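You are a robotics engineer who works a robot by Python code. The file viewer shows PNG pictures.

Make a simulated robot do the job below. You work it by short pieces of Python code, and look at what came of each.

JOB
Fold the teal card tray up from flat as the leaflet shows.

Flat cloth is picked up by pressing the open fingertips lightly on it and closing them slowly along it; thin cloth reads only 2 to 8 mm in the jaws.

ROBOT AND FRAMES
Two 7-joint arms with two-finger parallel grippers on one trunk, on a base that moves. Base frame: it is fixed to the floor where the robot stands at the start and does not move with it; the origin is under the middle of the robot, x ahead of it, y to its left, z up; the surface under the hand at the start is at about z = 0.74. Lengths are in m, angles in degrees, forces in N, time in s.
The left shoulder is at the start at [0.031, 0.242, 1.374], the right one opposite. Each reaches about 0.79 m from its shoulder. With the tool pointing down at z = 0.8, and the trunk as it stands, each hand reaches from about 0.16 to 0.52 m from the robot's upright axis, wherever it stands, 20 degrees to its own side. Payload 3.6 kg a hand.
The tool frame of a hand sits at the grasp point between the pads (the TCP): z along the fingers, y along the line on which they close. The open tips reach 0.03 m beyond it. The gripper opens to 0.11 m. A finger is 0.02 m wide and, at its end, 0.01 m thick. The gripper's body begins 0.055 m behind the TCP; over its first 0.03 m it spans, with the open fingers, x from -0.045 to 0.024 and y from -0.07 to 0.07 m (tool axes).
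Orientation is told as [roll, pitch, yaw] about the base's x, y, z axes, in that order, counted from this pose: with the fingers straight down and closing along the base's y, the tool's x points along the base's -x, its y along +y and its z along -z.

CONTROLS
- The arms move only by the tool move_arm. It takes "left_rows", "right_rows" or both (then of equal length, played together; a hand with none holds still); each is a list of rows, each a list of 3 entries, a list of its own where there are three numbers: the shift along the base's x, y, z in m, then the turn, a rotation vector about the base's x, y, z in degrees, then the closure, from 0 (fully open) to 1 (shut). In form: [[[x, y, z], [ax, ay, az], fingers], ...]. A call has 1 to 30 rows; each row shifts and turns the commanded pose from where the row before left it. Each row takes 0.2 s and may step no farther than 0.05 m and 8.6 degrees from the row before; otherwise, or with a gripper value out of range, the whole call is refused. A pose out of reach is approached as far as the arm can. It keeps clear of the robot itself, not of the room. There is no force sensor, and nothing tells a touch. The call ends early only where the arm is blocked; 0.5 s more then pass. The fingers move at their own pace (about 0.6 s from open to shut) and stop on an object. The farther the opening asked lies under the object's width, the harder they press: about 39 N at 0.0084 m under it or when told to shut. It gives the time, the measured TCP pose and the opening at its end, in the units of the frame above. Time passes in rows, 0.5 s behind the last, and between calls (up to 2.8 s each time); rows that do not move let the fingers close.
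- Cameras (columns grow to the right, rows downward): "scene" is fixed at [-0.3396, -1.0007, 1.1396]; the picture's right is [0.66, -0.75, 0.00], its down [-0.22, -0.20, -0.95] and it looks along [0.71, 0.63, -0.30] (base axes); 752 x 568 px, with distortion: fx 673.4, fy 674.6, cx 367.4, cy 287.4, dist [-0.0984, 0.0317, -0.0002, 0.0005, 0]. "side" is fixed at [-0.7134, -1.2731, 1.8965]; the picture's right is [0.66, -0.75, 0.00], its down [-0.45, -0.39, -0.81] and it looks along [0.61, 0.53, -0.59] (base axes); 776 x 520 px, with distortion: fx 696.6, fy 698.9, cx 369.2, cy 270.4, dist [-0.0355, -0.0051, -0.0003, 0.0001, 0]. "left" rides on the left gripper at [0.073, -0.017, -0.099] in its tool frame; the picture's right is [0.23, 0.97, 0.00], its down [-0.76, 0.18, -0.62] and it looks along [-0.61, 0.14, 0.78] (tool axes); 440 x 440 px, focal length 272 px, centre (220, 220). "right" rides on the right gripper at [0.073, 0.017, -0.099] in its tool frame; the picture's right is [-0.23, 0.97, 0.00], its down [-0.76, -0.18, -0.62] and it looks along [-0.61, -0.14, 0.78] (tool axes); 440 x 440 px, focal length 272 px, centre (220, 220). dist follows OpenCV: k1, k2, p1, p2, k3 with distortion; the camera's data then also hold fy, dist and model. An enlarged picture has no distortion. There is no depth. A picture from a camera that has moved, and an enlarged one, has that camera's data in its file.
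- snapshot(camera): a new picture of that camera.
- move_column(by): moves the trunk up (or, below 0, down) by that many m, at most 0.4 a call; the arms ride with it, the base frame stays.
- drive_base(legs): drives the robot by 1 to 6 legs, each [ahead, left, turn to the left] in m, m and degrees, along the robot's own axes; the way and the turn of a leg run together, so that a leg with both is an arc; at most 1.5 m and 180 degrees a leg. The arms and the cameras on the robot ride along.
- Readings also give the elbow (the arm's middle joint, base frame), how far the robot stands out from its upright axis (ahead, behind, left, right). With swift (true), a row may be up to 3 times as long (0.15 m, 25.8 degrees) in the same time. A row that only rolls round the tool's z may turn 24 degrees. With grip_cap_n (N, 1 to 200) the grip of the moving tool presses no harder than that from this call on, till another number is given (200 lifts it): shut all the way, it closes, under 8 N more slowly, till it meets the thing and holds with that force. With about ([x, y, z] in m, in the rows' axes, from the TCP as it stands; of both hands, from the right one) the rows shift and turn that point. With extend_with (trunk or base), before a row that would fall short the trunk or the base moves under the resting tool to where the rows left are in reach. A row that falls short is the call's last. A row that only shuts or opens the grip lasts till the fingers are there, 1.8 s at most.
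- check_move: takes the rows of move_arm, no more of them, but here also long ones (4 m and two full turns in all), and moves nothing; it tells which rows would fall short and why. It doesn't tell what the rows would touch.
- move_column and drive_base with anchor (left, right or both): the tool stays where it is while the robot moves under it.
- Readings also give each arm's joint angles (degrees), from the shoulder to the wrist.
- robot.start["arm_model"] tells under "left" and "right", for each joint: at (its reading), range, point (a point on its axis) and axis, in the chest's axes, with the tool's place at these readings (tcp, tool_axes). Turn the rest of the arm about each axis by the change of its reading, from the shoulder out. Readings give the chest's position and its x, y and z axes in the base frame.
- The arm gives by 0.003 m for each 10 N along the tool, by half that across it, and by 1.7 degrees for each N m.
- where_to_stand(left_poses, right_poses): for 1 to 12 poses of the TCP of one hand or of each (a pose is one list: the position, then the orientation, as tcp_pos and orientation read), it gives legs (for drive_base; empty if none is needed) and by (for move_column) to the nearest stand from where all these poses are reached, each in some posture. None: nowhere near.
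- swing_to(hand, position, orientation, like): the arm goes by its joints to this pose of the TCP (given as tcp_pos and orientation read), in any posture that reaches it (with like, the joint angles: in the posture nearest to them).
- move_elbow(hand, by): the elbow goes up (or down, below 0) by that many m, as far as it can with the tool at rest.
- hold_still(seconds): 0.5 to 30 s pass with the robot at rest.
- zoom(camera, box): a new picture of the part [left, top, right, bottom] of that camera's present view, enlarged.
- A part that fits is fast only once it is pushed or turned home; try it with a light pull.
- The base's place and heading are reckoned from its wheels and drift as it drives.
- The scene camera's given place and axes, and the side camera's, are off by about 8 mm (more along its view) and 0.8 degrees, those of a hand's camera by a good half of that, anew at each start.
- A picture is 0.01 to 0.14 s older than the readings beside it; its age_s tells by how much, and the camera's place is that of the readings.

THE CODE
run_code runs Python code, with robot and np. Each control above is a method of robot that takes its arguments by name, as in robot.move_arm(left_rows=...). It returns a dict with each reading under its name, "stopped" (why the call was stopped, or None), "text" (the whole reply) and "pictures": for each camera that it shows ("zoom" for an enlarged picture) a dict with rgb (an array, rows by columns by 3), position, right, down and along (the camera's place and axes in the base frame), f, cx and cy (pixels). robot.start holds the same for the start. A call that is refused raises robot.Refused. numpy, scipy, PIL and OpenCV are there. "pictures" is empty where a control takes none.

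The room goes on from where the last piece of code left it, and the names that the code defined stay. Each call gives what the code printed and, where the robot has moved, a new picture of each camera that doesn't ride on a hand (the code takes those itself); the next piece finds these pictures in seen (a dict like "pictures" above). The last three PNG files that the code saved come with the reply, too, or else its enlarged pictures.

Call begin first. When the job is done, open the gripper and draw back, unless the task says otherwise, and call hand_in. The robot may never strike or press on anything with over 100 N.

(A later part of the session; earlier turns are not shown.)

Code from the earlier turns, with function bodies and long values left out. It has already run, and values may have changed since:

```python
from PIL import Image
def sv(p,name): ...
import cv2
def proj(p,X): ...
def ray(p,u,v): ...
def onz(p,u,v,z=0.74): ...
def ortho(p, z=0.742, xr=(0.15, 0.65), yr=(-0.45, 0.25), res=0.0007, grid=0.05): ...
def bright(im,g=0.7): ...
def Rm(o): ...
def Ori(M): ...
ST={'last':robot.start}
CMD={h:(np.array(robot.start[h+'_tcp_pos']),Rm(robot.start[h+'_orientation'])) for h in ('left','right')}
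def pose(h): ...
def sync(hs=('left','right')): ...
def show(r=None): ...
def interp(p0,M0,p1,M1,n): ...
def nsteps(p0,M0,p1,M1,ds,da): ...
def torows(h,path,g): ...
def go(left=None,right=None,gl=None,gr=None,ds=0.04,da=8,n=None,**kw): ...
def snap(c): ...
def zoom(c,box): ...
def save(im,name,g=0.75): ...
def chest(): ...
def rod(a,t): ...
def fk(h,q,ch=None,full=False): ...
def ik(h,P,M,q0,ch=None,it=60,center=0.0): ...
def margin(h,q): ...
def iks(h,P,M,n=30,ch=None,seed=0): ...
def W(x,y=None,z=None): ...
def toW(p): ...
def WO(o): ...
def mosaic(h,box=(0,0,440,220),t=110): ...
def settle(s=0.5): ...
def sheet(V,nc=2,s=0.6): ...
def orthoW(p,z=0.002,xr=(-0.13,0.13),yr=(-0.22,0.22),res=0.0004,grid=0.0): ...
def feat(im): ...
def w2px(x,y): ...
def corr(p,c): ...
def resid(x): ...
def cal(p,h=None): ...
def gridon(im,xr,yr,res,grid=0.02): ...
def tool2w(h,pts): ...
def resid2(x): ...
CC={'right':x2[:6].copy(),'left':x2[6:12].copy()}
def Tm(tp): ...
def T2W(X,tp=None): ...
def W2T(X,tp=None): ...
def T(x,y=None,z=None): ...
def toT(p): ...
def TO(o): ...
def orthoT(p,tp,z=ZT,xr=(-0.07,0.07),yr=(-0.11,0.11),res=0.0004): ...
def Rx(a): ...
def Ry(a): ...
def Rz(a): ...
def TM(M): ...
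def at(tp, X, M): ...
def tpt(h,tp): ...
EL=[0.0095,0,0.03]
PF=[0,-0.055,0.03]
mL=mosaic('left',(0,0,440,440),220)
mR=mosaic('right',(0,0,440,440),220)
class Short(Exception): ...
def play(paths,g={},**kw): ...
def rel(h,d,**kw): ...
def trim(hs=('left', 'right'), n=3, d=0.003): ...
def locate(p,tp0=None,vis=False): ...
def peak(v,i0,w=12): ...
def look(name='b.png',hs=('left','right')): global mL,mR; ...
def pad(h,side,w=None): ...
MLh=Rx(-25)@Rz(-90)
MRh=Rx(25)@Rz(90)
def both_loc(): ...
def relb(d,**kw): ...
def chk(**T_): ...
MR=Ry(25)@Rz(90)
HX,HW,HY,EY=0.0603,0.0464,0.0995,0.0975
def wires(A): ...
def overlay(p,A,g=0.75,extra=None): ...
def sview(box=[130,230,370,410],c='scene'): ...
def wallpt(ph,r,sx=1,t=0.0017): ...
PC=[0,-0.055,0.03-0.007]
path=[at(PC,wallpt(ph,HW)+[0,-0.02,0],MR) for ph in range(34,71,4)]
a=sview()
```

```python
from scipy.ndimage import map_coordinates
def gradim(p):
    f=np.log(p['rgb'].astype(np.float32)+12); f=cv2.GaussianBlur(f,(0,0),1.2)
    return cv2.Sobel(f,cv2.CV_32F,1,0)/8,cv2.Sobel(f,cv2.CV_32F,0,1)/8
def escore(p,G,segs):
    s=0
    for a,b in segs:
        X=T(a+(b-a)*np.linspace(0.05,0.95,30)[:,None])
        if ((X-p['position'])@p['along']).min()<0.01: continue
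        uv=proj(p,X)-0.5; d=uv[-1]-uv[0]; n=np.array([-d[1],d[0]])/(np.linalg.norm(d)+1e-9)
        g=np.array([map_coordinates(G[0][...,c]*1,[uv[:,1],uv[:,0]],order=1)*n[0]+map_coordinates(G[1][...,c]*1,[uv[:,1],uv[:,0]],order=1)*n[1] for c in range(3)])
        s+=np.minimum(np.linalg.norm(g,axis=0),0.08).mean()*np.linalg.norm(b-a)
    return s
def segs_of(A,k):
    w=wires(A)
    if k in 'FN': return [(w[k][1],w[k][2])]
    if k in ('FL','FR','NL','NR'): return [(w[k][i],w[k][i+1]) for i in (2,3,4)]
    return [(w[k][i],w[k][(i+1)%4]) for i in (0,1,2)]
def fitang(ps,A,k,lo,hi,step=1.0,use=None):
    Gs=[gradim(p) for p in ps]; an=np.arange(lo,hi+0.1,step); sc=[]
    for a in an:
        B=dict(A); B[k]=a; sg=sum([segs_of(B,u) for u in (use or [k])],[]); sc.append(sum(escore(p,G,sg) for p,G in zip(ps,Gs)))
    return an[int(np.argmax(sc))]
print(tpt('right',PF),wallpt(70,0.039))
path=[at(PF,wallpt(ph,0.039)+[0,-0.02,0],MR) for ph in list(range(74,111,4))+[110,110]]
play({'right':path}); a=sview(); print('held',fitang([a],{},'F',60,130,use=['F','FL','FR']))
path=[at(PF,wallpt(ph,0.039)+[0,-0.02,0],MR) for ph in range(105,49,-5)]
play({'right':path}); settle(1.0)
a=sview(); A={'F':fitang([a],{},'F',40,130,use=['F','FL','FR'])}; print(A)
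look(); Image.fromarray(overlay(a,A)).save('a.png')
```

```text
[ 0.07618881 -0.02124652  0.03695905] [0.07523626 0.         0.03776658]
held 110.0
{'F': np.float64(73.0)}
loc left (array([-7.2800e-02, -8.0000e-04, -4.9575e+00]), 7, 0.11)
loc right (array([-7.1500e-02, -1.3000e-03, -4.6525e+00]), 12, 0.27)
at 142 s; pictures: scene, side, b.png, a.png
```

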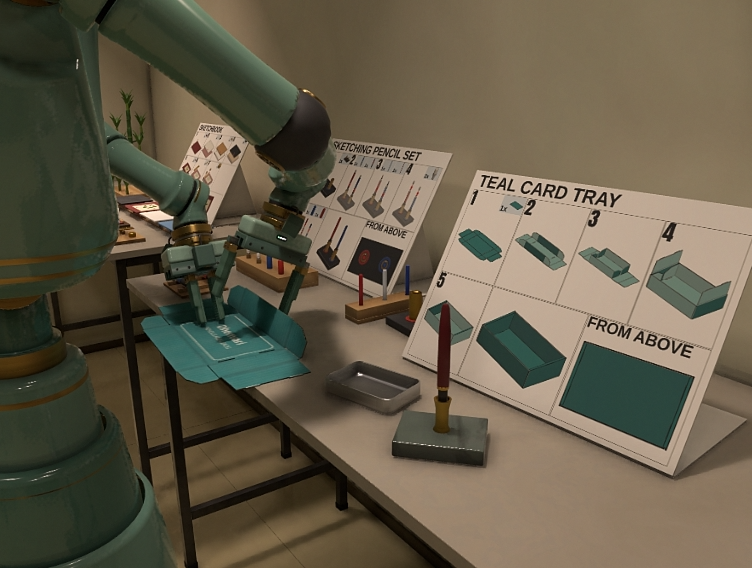

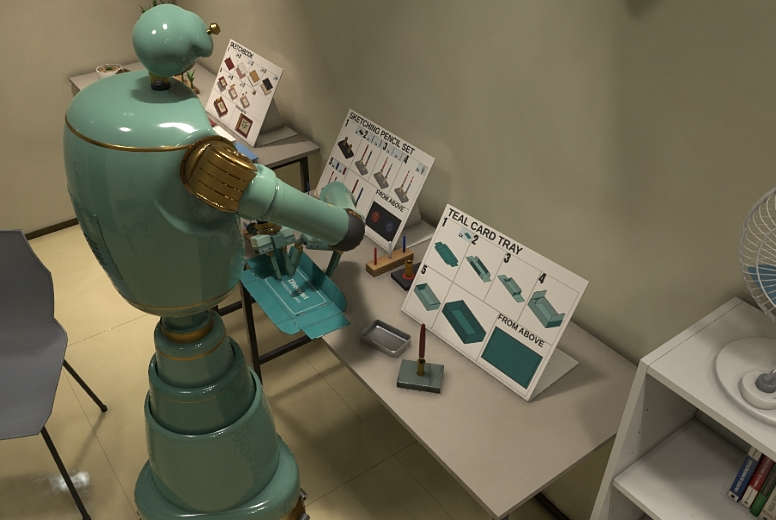

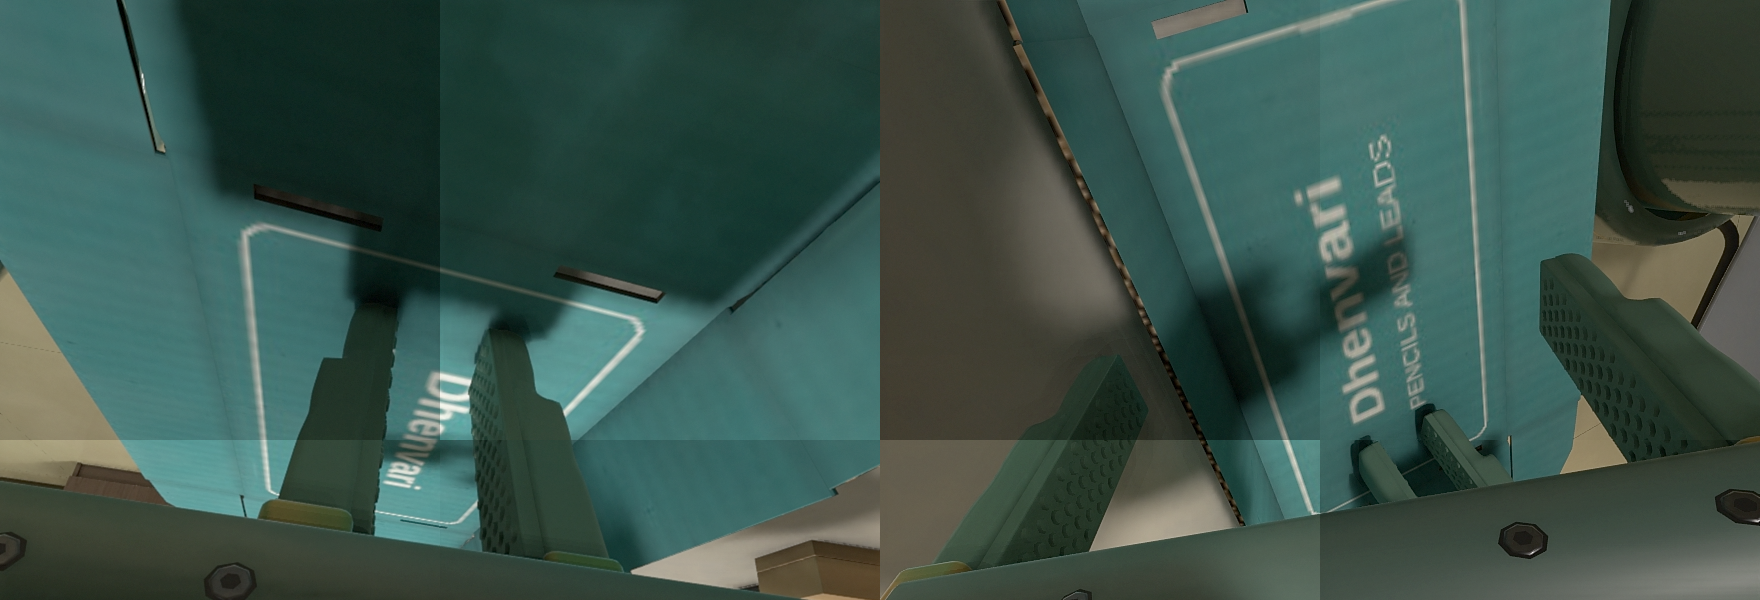

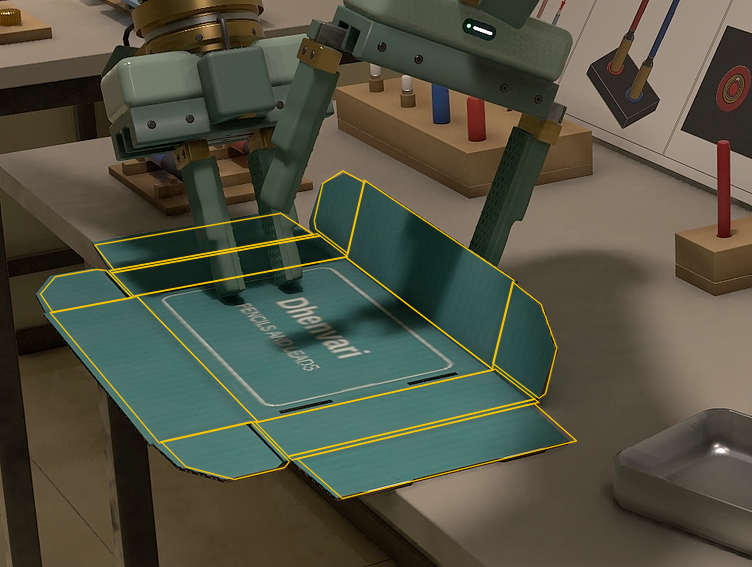

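```python
TP=np.array([-0.0722,-0.0008,-4.75])
def hold(h,x,y,M,z=-0.006,zup=0.008):
    cur=toT(CMD[h][0]+CMD[h][1]@np.array(EL))
    if cur[2]<zup: rel(h,[0,0,zup-cur[2]],ds=0.008)
    go(**{h:at(EL,[x,y,zup],M)},ds=0.03)
    go(**{h:at(EL,[x,y,z],M)},ds=0.005)
hold('left',-0.01,0.075,MLh)
def overfold(ph1,ph0=60,phb=70,sx=1,y=-0.02,M=None,P=None,h='right'):
    M=MR if M is None else M; P=PF if P is None else P
    path=[at(P,wallpt(ph,0.039,sx)+[0,y,0],M) for ph in list(np.arange(ph0,ph1,5))+[ph1]*4]
    play({h:path}); a=sview(); k='F' if sx>0 else 'N'; print('held',fitang([a],A,k,60,160,use=[k,k+'L',k+'R']))
    path=[at(P,wallpt(ph,0.039,sx)+[0,y,0],M) for ph in np.arange(ph1-6,phb-1,-6)]
    play({h:path}); settle(1.0)
    a=sview(); A[k]=fitang([a],A,k,40,130,use=[k,k+'L',k+'R']); print(A); Image.fromarray(overlay(a,A)).save('a.png')
overfold(130); look()
```

```text
held 129.0
{'F': np.float64(88.0)}
loc left (array([-7.3500e-02, -1.0000e-04, -5.0741e+00]), 9, 0.13)
loc right (array([-7.1500e-02,  3.0000e-04, -4.3995e+00]), 12, 0.1)
at 151 s; pictures: scene, side, a.png, b.png
```

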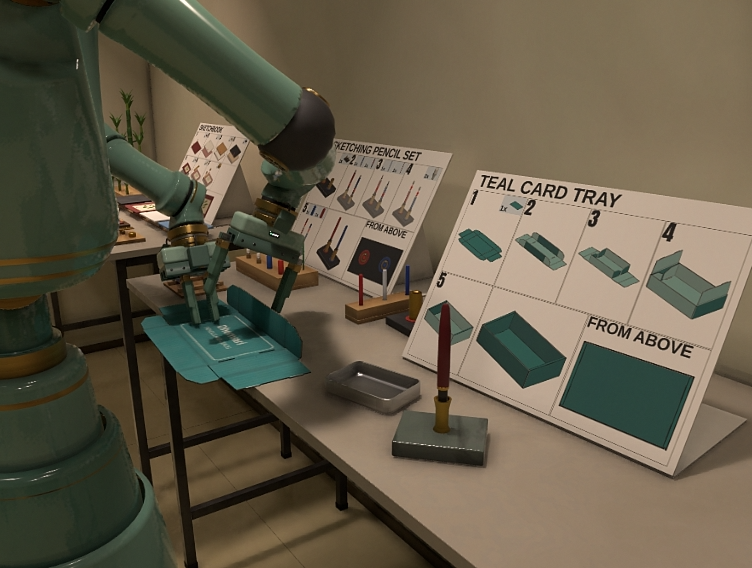

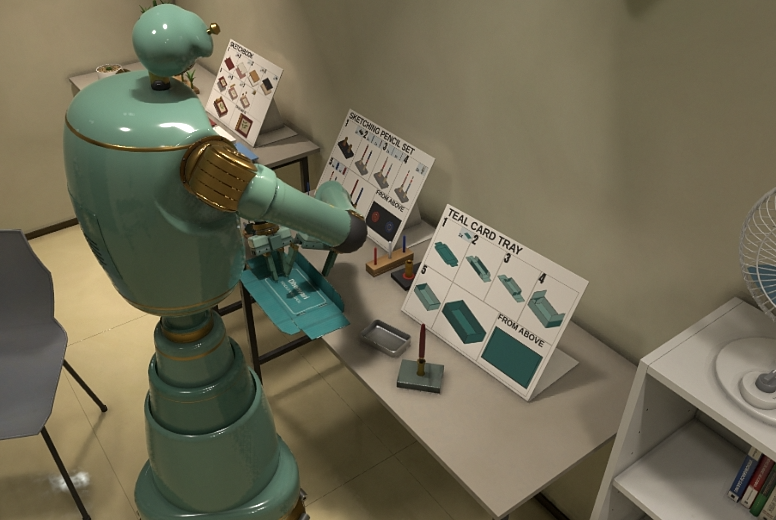

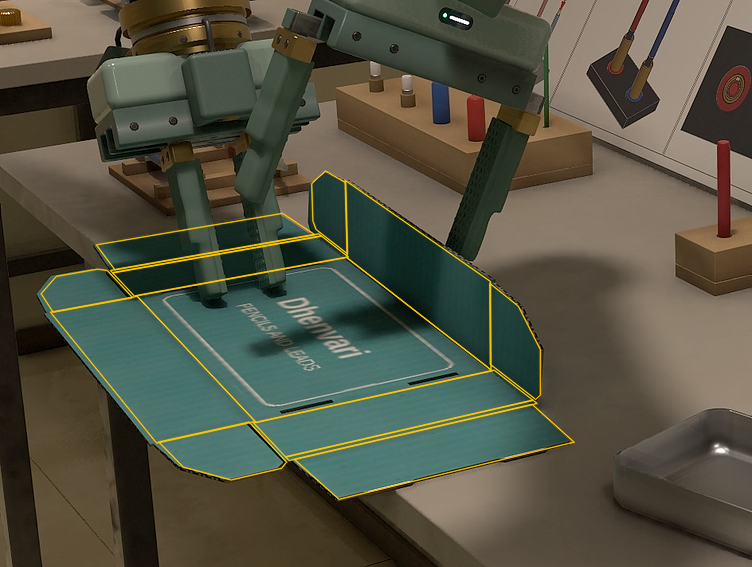

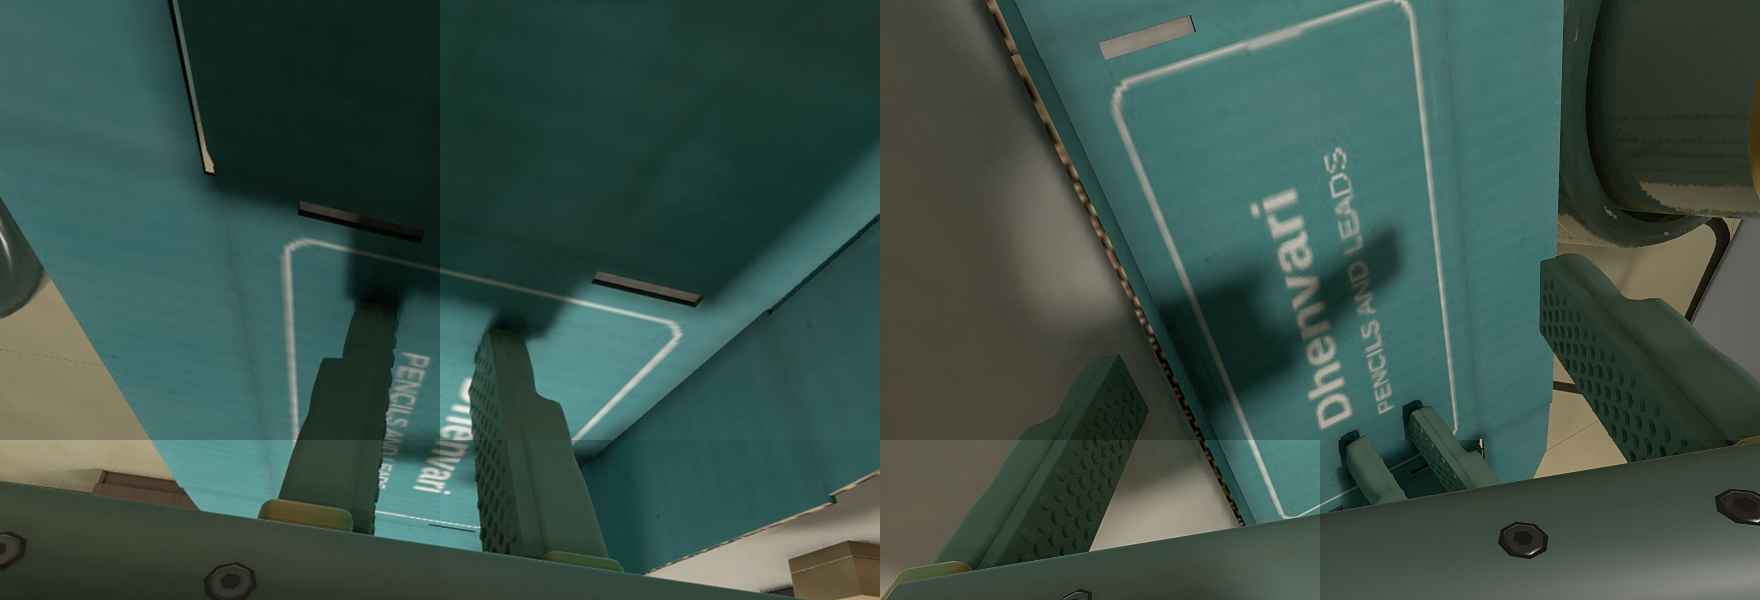

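```python
rel('right',[0.008,0,0.04],ds=0.02); rel('left',[0,0,0.01],ds=0.006)
go(left=at(EL,[0,0.085,0.075],MLh),right=at(EL,[0,-0.085,0.09],MRh))
r=robot.drive_base(legs=[[-0.08,0,0]]); ST['last']=r; sync(); show(); print(r['robot x, y, heading'])
trim()
go(left=at(EL,[0,0.085,0.075],MLh),right=at(EL,[0,-0.085,0.075],MRh)); look()
a=sview(); Image.fromarray(overlay(a,A)).save('a.png')
```

```text
left [ 0.2106 -0.0498  0.8469] [-1.000e-01 -2.500e+01 -1.069e+02] w 0.0222 J [48.2, 41.9, -86.1, 113.4, 75.1, -65.8, -5.6] elb [0.2  0.3  1.09]
right [ 0.1565 -0.2226  0.8605] [  0.  -25.   72.3] w 0.11 J [38.1, 44.6, -76.2, 120.6, 68.6, -72.5, 6.2] elb [-0.03 -0.54  1.07]
t 155.6 stopped None chest [-0.0854, -0.0704, 1.2757]
[-0.1153, -0.0623, -13.0]
trim left [ 0.2 -0.5 -0.2] [0.8 0.6 0.3] [ 0.04  0.08 -0.03]
trim right [-0.1 -0.3 -0.2] [0.7 0.6 0.6] [-0.03  0.07  0.03]
loc left (array([-7.1900e-02, -4.2000e-03, -5.0099e+00]), 10, 0.11)
loc right (array([-7.1000e-02,  1.6000e-03, -4.4473e+00]), 16, 0.08)
at 162 s; pictures: scene, side, b.png, a.png
```

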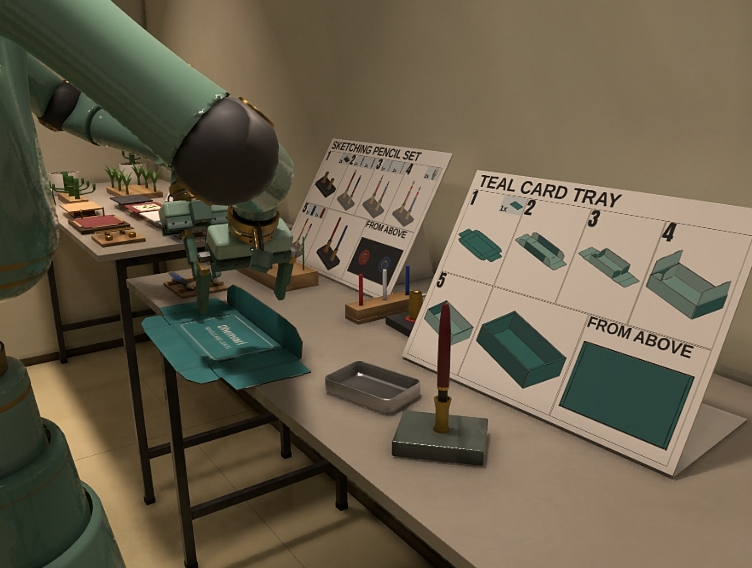

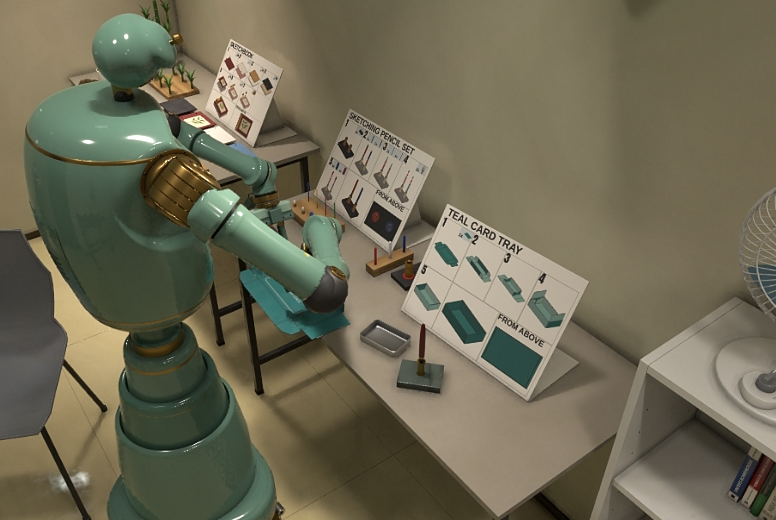

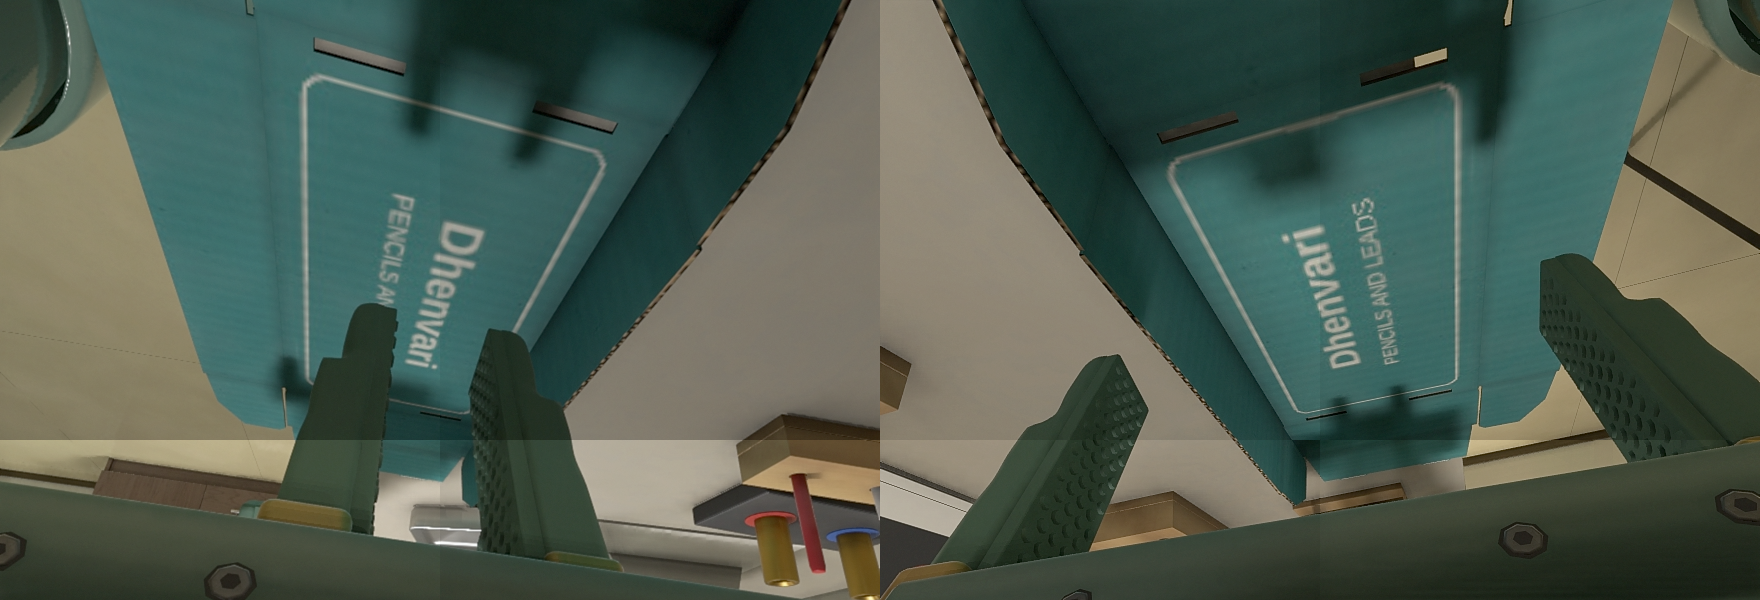

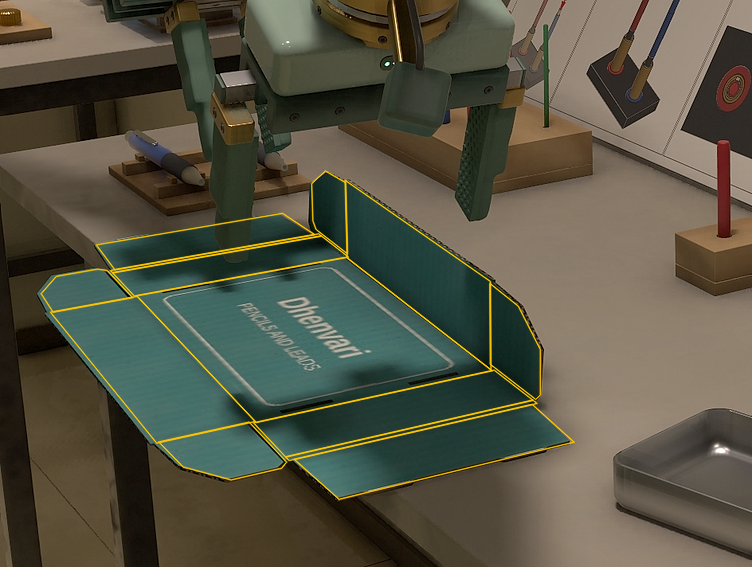

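```python
TP=np.array([-0.0715,-0.0013,-4.73])
MN=Ry(-32)@Rz(90); PN=[0,0.055,0.03]
chk(right=at(PN,[-0.122,-0.025,-0.01],MN))
go(left=at(EL,[0.006,0.075,0.03],MLh)); hold('left',0.006,0.075,MLh)
go(right=at(PN,[-0.122,-0.03,0.05],MN))
go(right=at(PN,[-0.120,-0.02,-0.011],MN),ds=0.02)
go(right=at(PN,[-0.103,-0.02,-0.011],MN),ds=0.008)
show(); look(); a=sview([100,230,340,410]); Image.fromarray(overlay(a,A)).save('a.png')
```

```text
every row is in reach
left [ 0.2958 -0.0792  0.7737] [   0.   -25.1 -106.9] w 0.0217 J [47.8, 28.6, -83.2, 81.3, 85.4, -58.4, -30.6] elb [0.21 0.24 1.06]
right [ 0.191  -0.1504  0.7838] [-32.1   0.1  72.8] w 0.11 J [34.7, 14.6, -93.7, 98.7, 30.5, -104.9, 40.6] elb [ 0.02 -0.39  1.  ]
t 167.9 stopped None chest [-0.0849, -0.071, 1.2748]
loc left (array([-7.1500e-02,  1.0000e-04, -5.1287e+00]), 7, 0.2)
loc right (array([-7.0100e-02,  1.0000e-03, -4.4272e+00]), 13, 0.09)
at 168 s; pictures: scene, side, b.png, a.png
```

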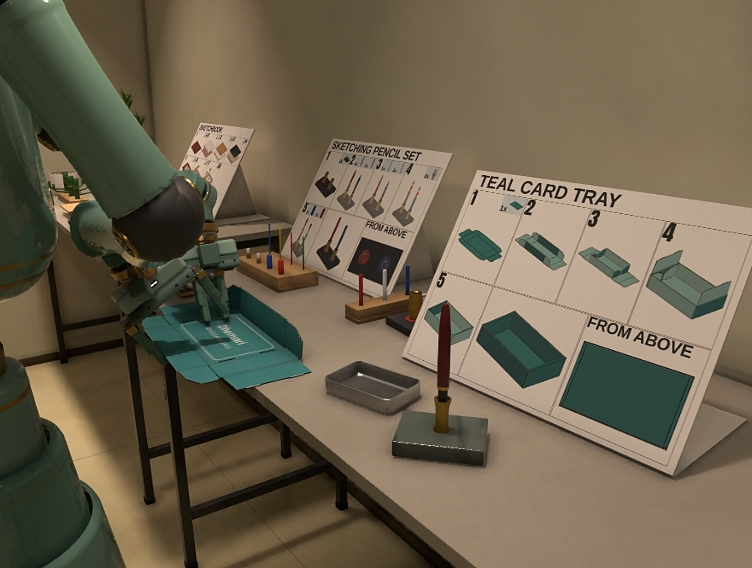

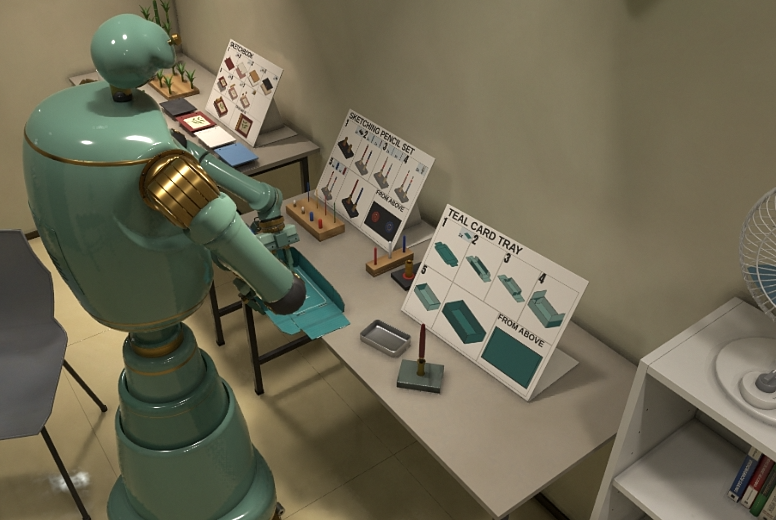

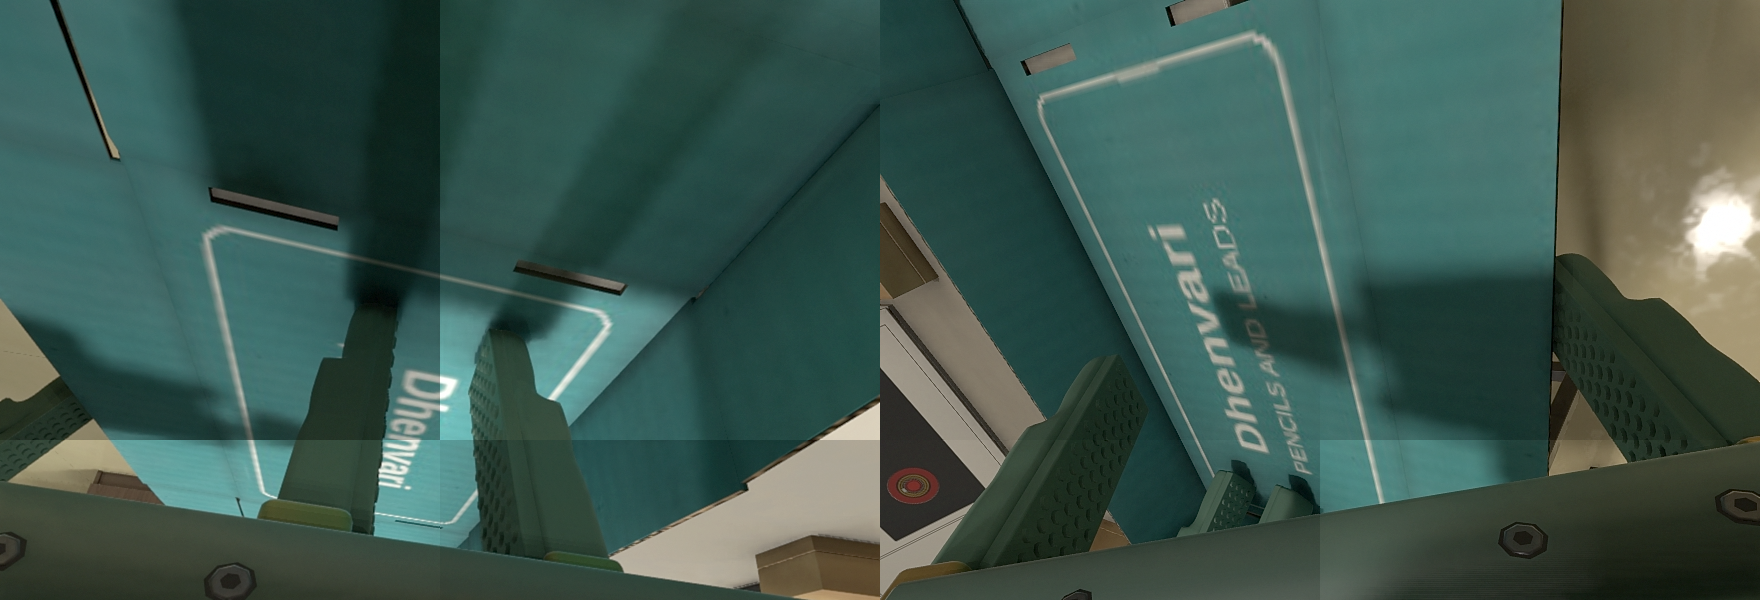

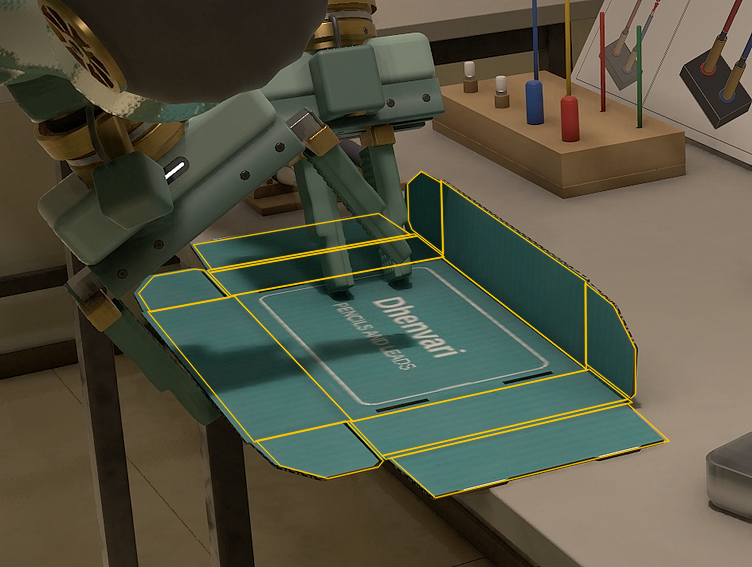

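```python
TP=np.array([-0.0710,-0.0003,-4.73])
PC=[0,0.055,0.03-0.010]
path=[at(PC,wallpt(ph,HW,-1)+[0,-0.02,0],MN) for ph in range(-2,59,4)]
play({'right':path}); print(tpt('right',PC),wallpt(58,HW,-1),ST['last']['right_orientation'],Ori(CMD['right'][1]))
look(); a=sview([100,230,340,410]); A['N']=fitang([a],A,'N',0,100,use=['N','NL','NR']); print(A); Image.fromarray(overlay(a,A)).save('a.png')
```

```text
[-0.08341092 -0.0193271   0.03889355] [-0.08632994  0.          0.04014857] [-32.0, 0.1, 72.9] [-32.     0.    72.77]
loc left (array([-7.1200e-02,  6.0000e-04, -4.9391e+00]), 7, 0.22)
loc right (array([-6.7000e-02,  1.0000e-04, -4.3124e+00]), 11, 0.05)
{'F': np.float64(88.0), 'N': np.float64(57.0)}
at 172 s; pictures: scene, side, b.png, a.png
```

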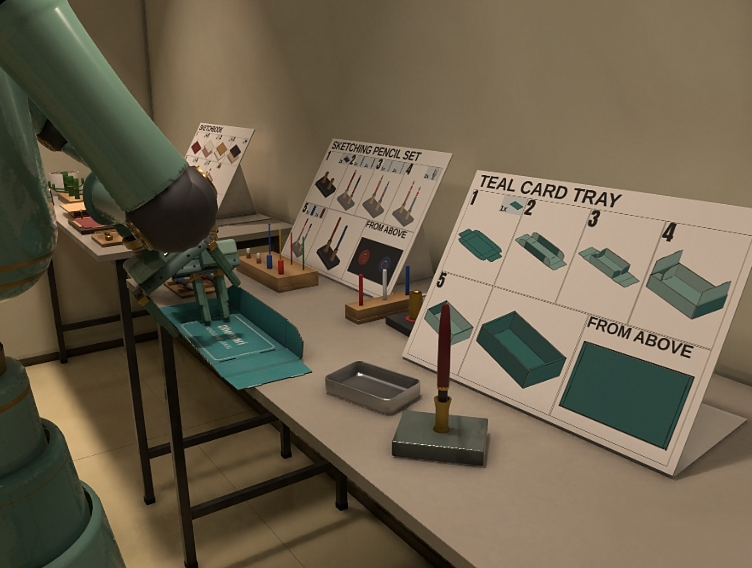

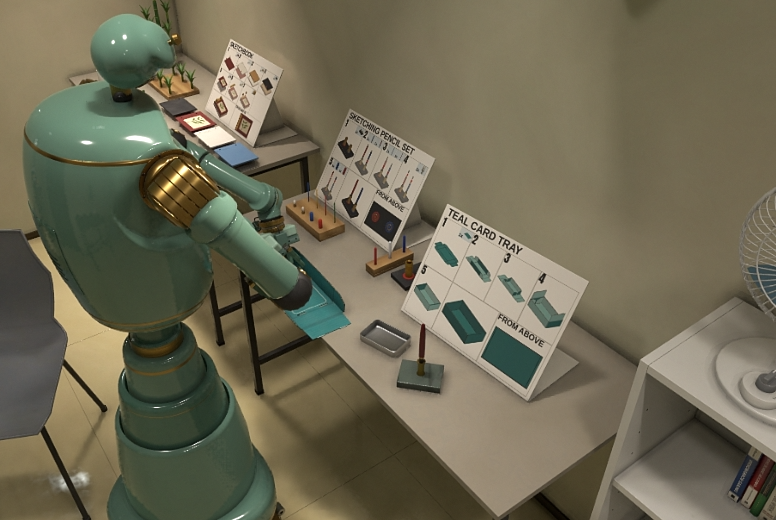

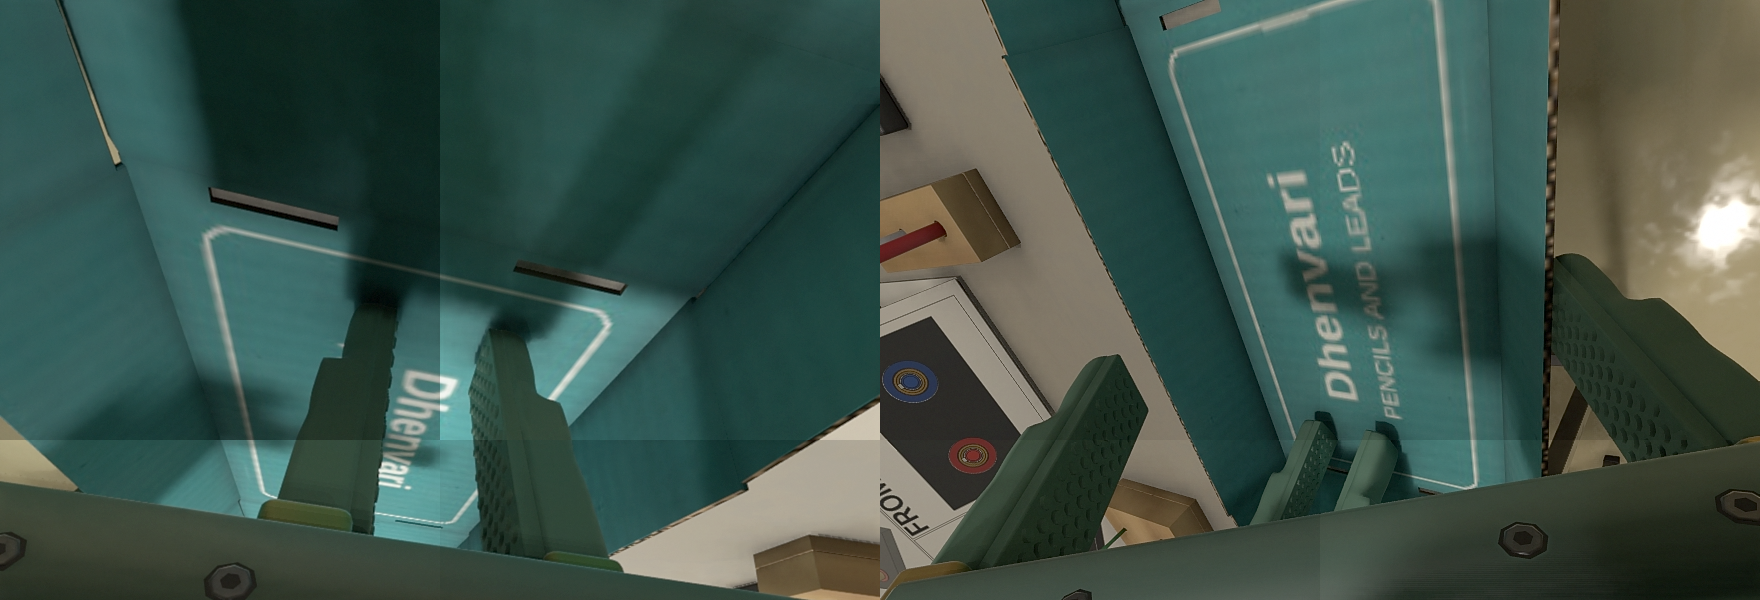

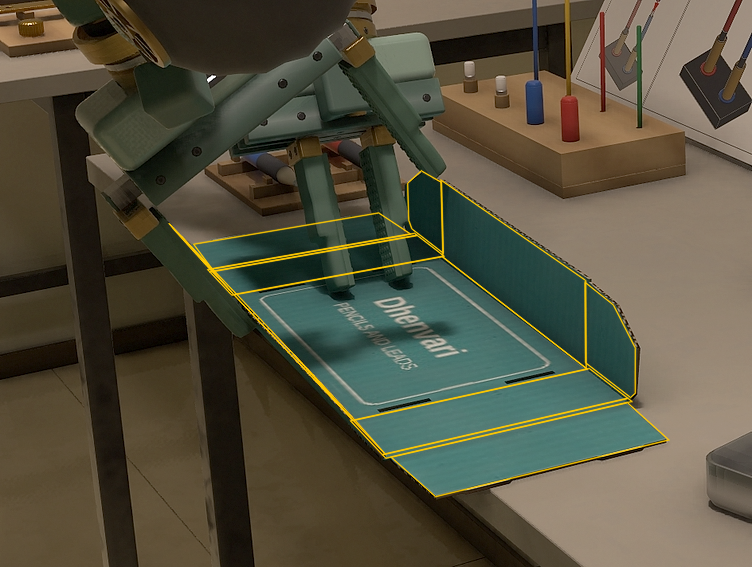

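```python
SB=[110,230,350,410]
def sview(box=None,c='scene'): return corr(zoom(c,box or SB),CC[c])
play({'right':[at(PN,wallpt(ph,r_,-1)+[0,-0.02,0],MN) for ph,r_ in ((60,0.037),(63,0.038),(66,0.039))]})
overfold(130,70,70,-1,M=MN,P=PN); look()
```

```text
held 127.0
{'F': np.float64(88.0), 'N': np.float64(83.0)}
loc left (array([-7.0500e-02,  2.0000e-04, -4.6463e+00]), 7, 0.23)
loc right (array([-6.7600e-02, -2.0000e-04, -3.9149e+00]), 12, 0.05)
at 179 s; pictures: scene, side, a.png, b.png
```

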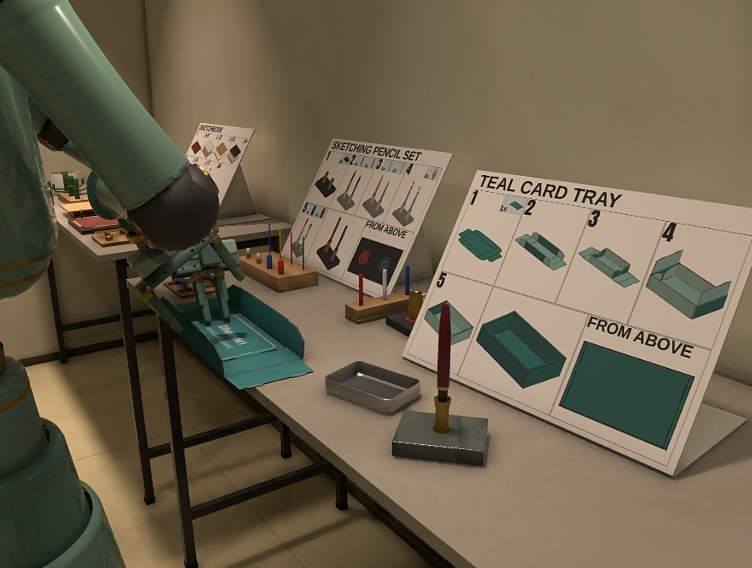

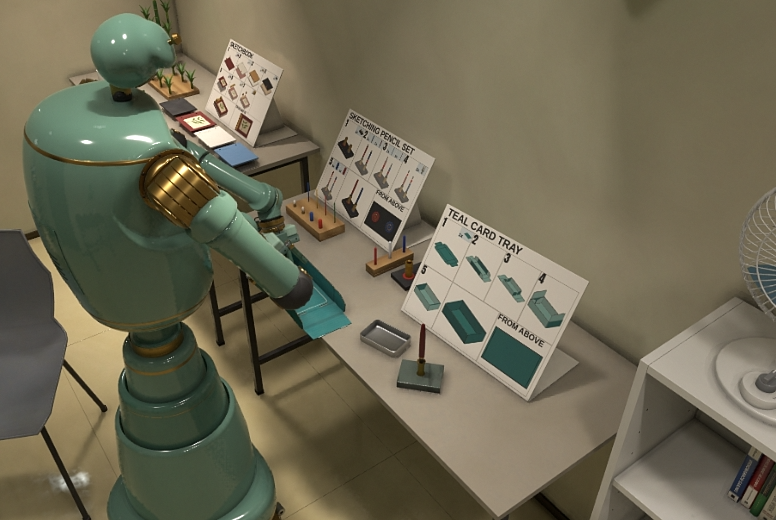

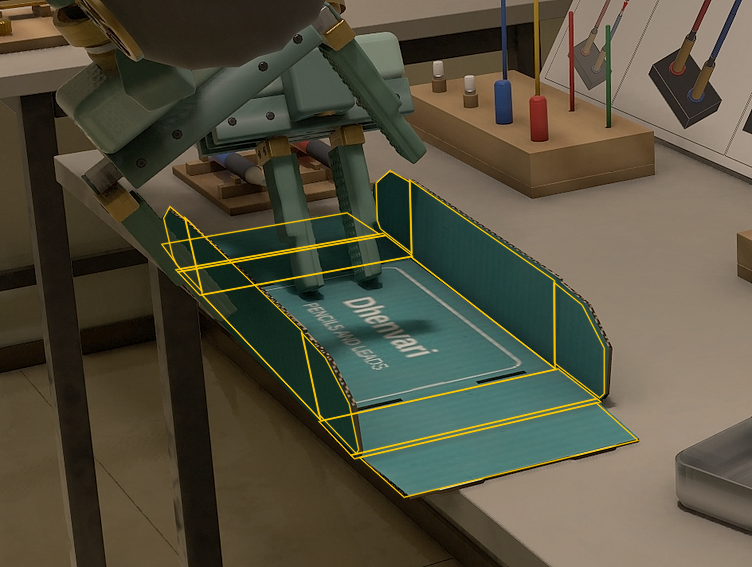

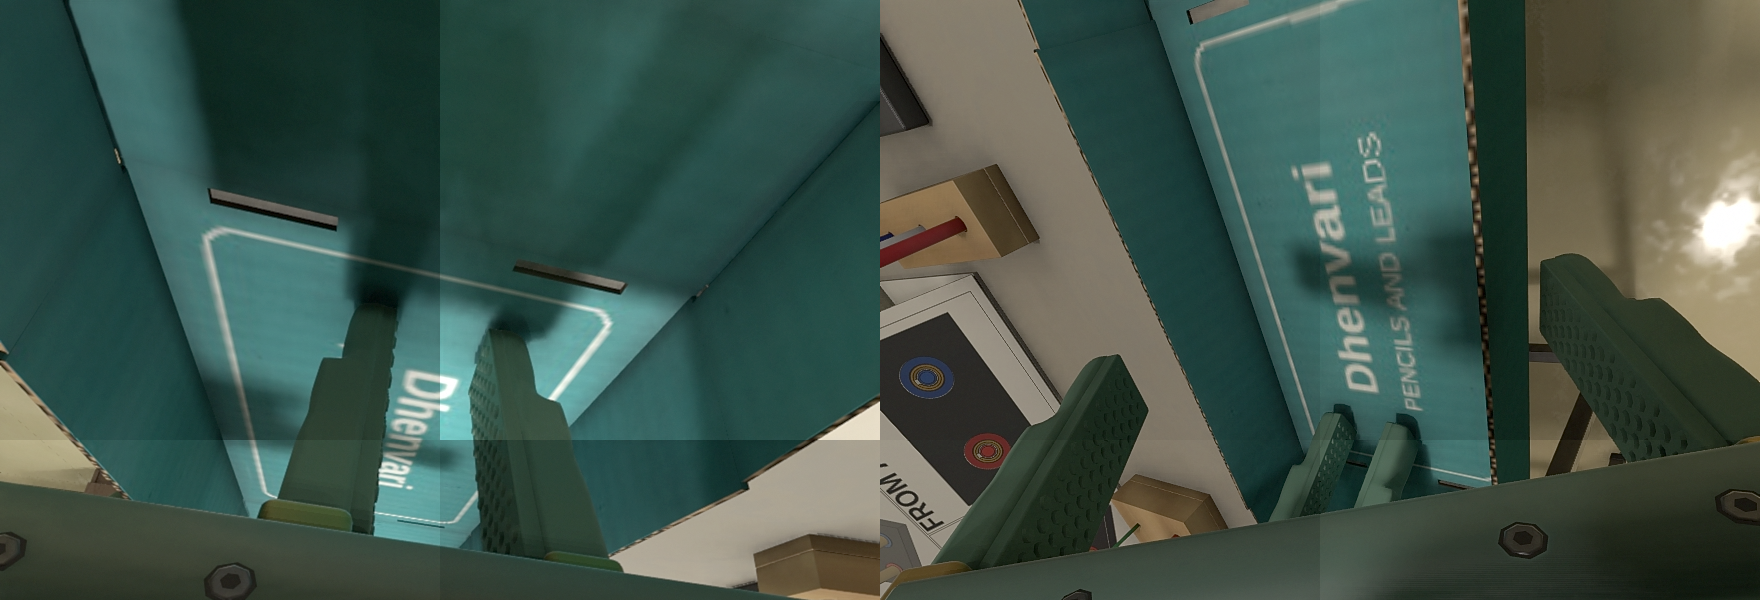

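```python
def ovh(m,A,own=True):
    global TP
    p=cal(m); old=TP
    if own:
        t=locate(p)
        if t[0] is not None and t[1]>=4: TP=t[0]
    im=overlay(p,A,0.65); TP=old; return im[:600]
Image.fromarray(np.hstack([ovh(mL,{'F':90,'N':90}),ovh(mR,{'F':90,'N':90})])).save('b.png')
```

```text
at 179 s; pictures: b.png
```

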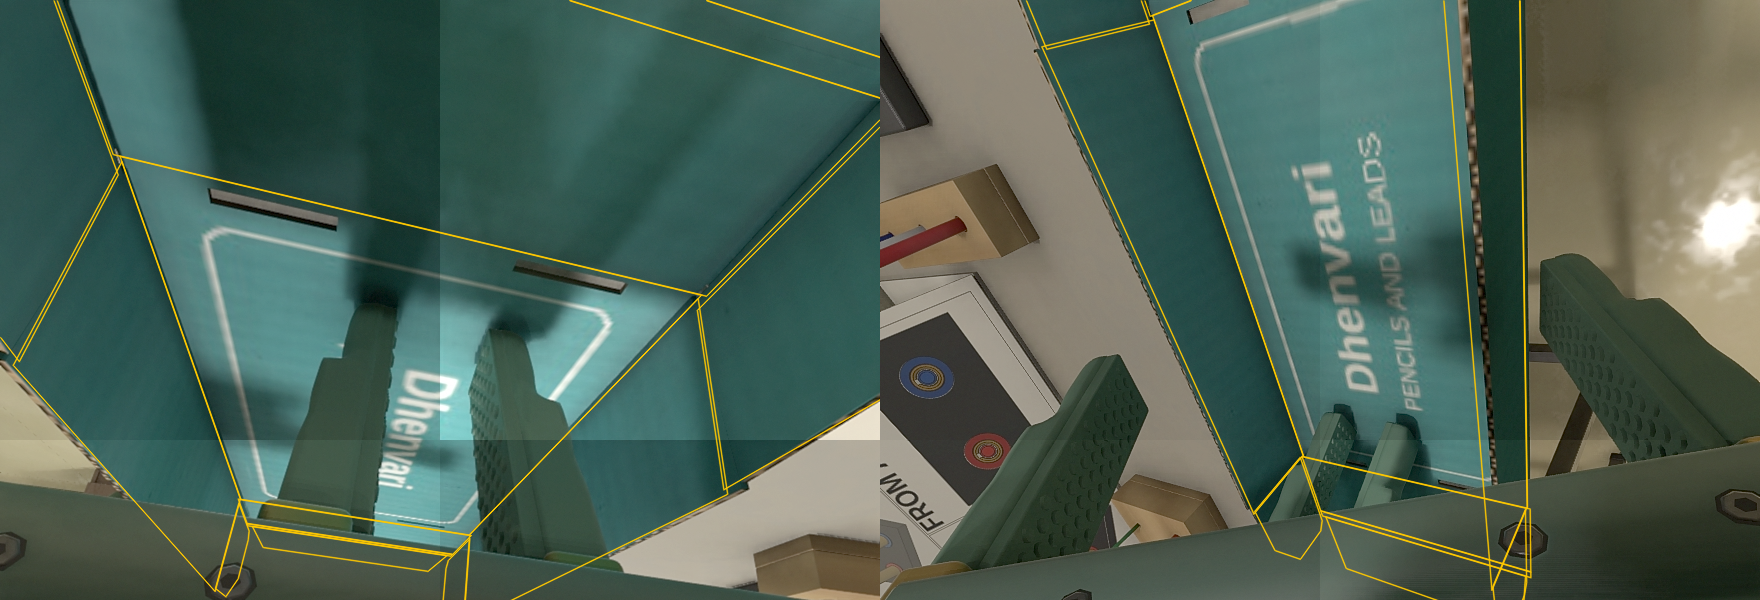

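```python
TP=np.array([-0.0695,-0.0002,-4.3])
overfold(133,75,70,-1,M=MN,P=PN); look('c.png')
Image.fromarray(np.hstack([ovh(mL,{'F':90,'N':90}),ovh(mR,{'F':90,'N':90})])).save('c.png')
```

```text
held 125.0
{'F': np.float64(88.0), 'N': np.float64(88.0)}
loc left (array([-7.0400e-02,  3.0000e-04, -4.6402e+00]), 7, 0.22)
loc right (array([-6.8900e-02, -9.0000e-04, -3.8471e+00]), 12, 0.06)
at 186 s; pictures: scene, side, a.png, c.png
```

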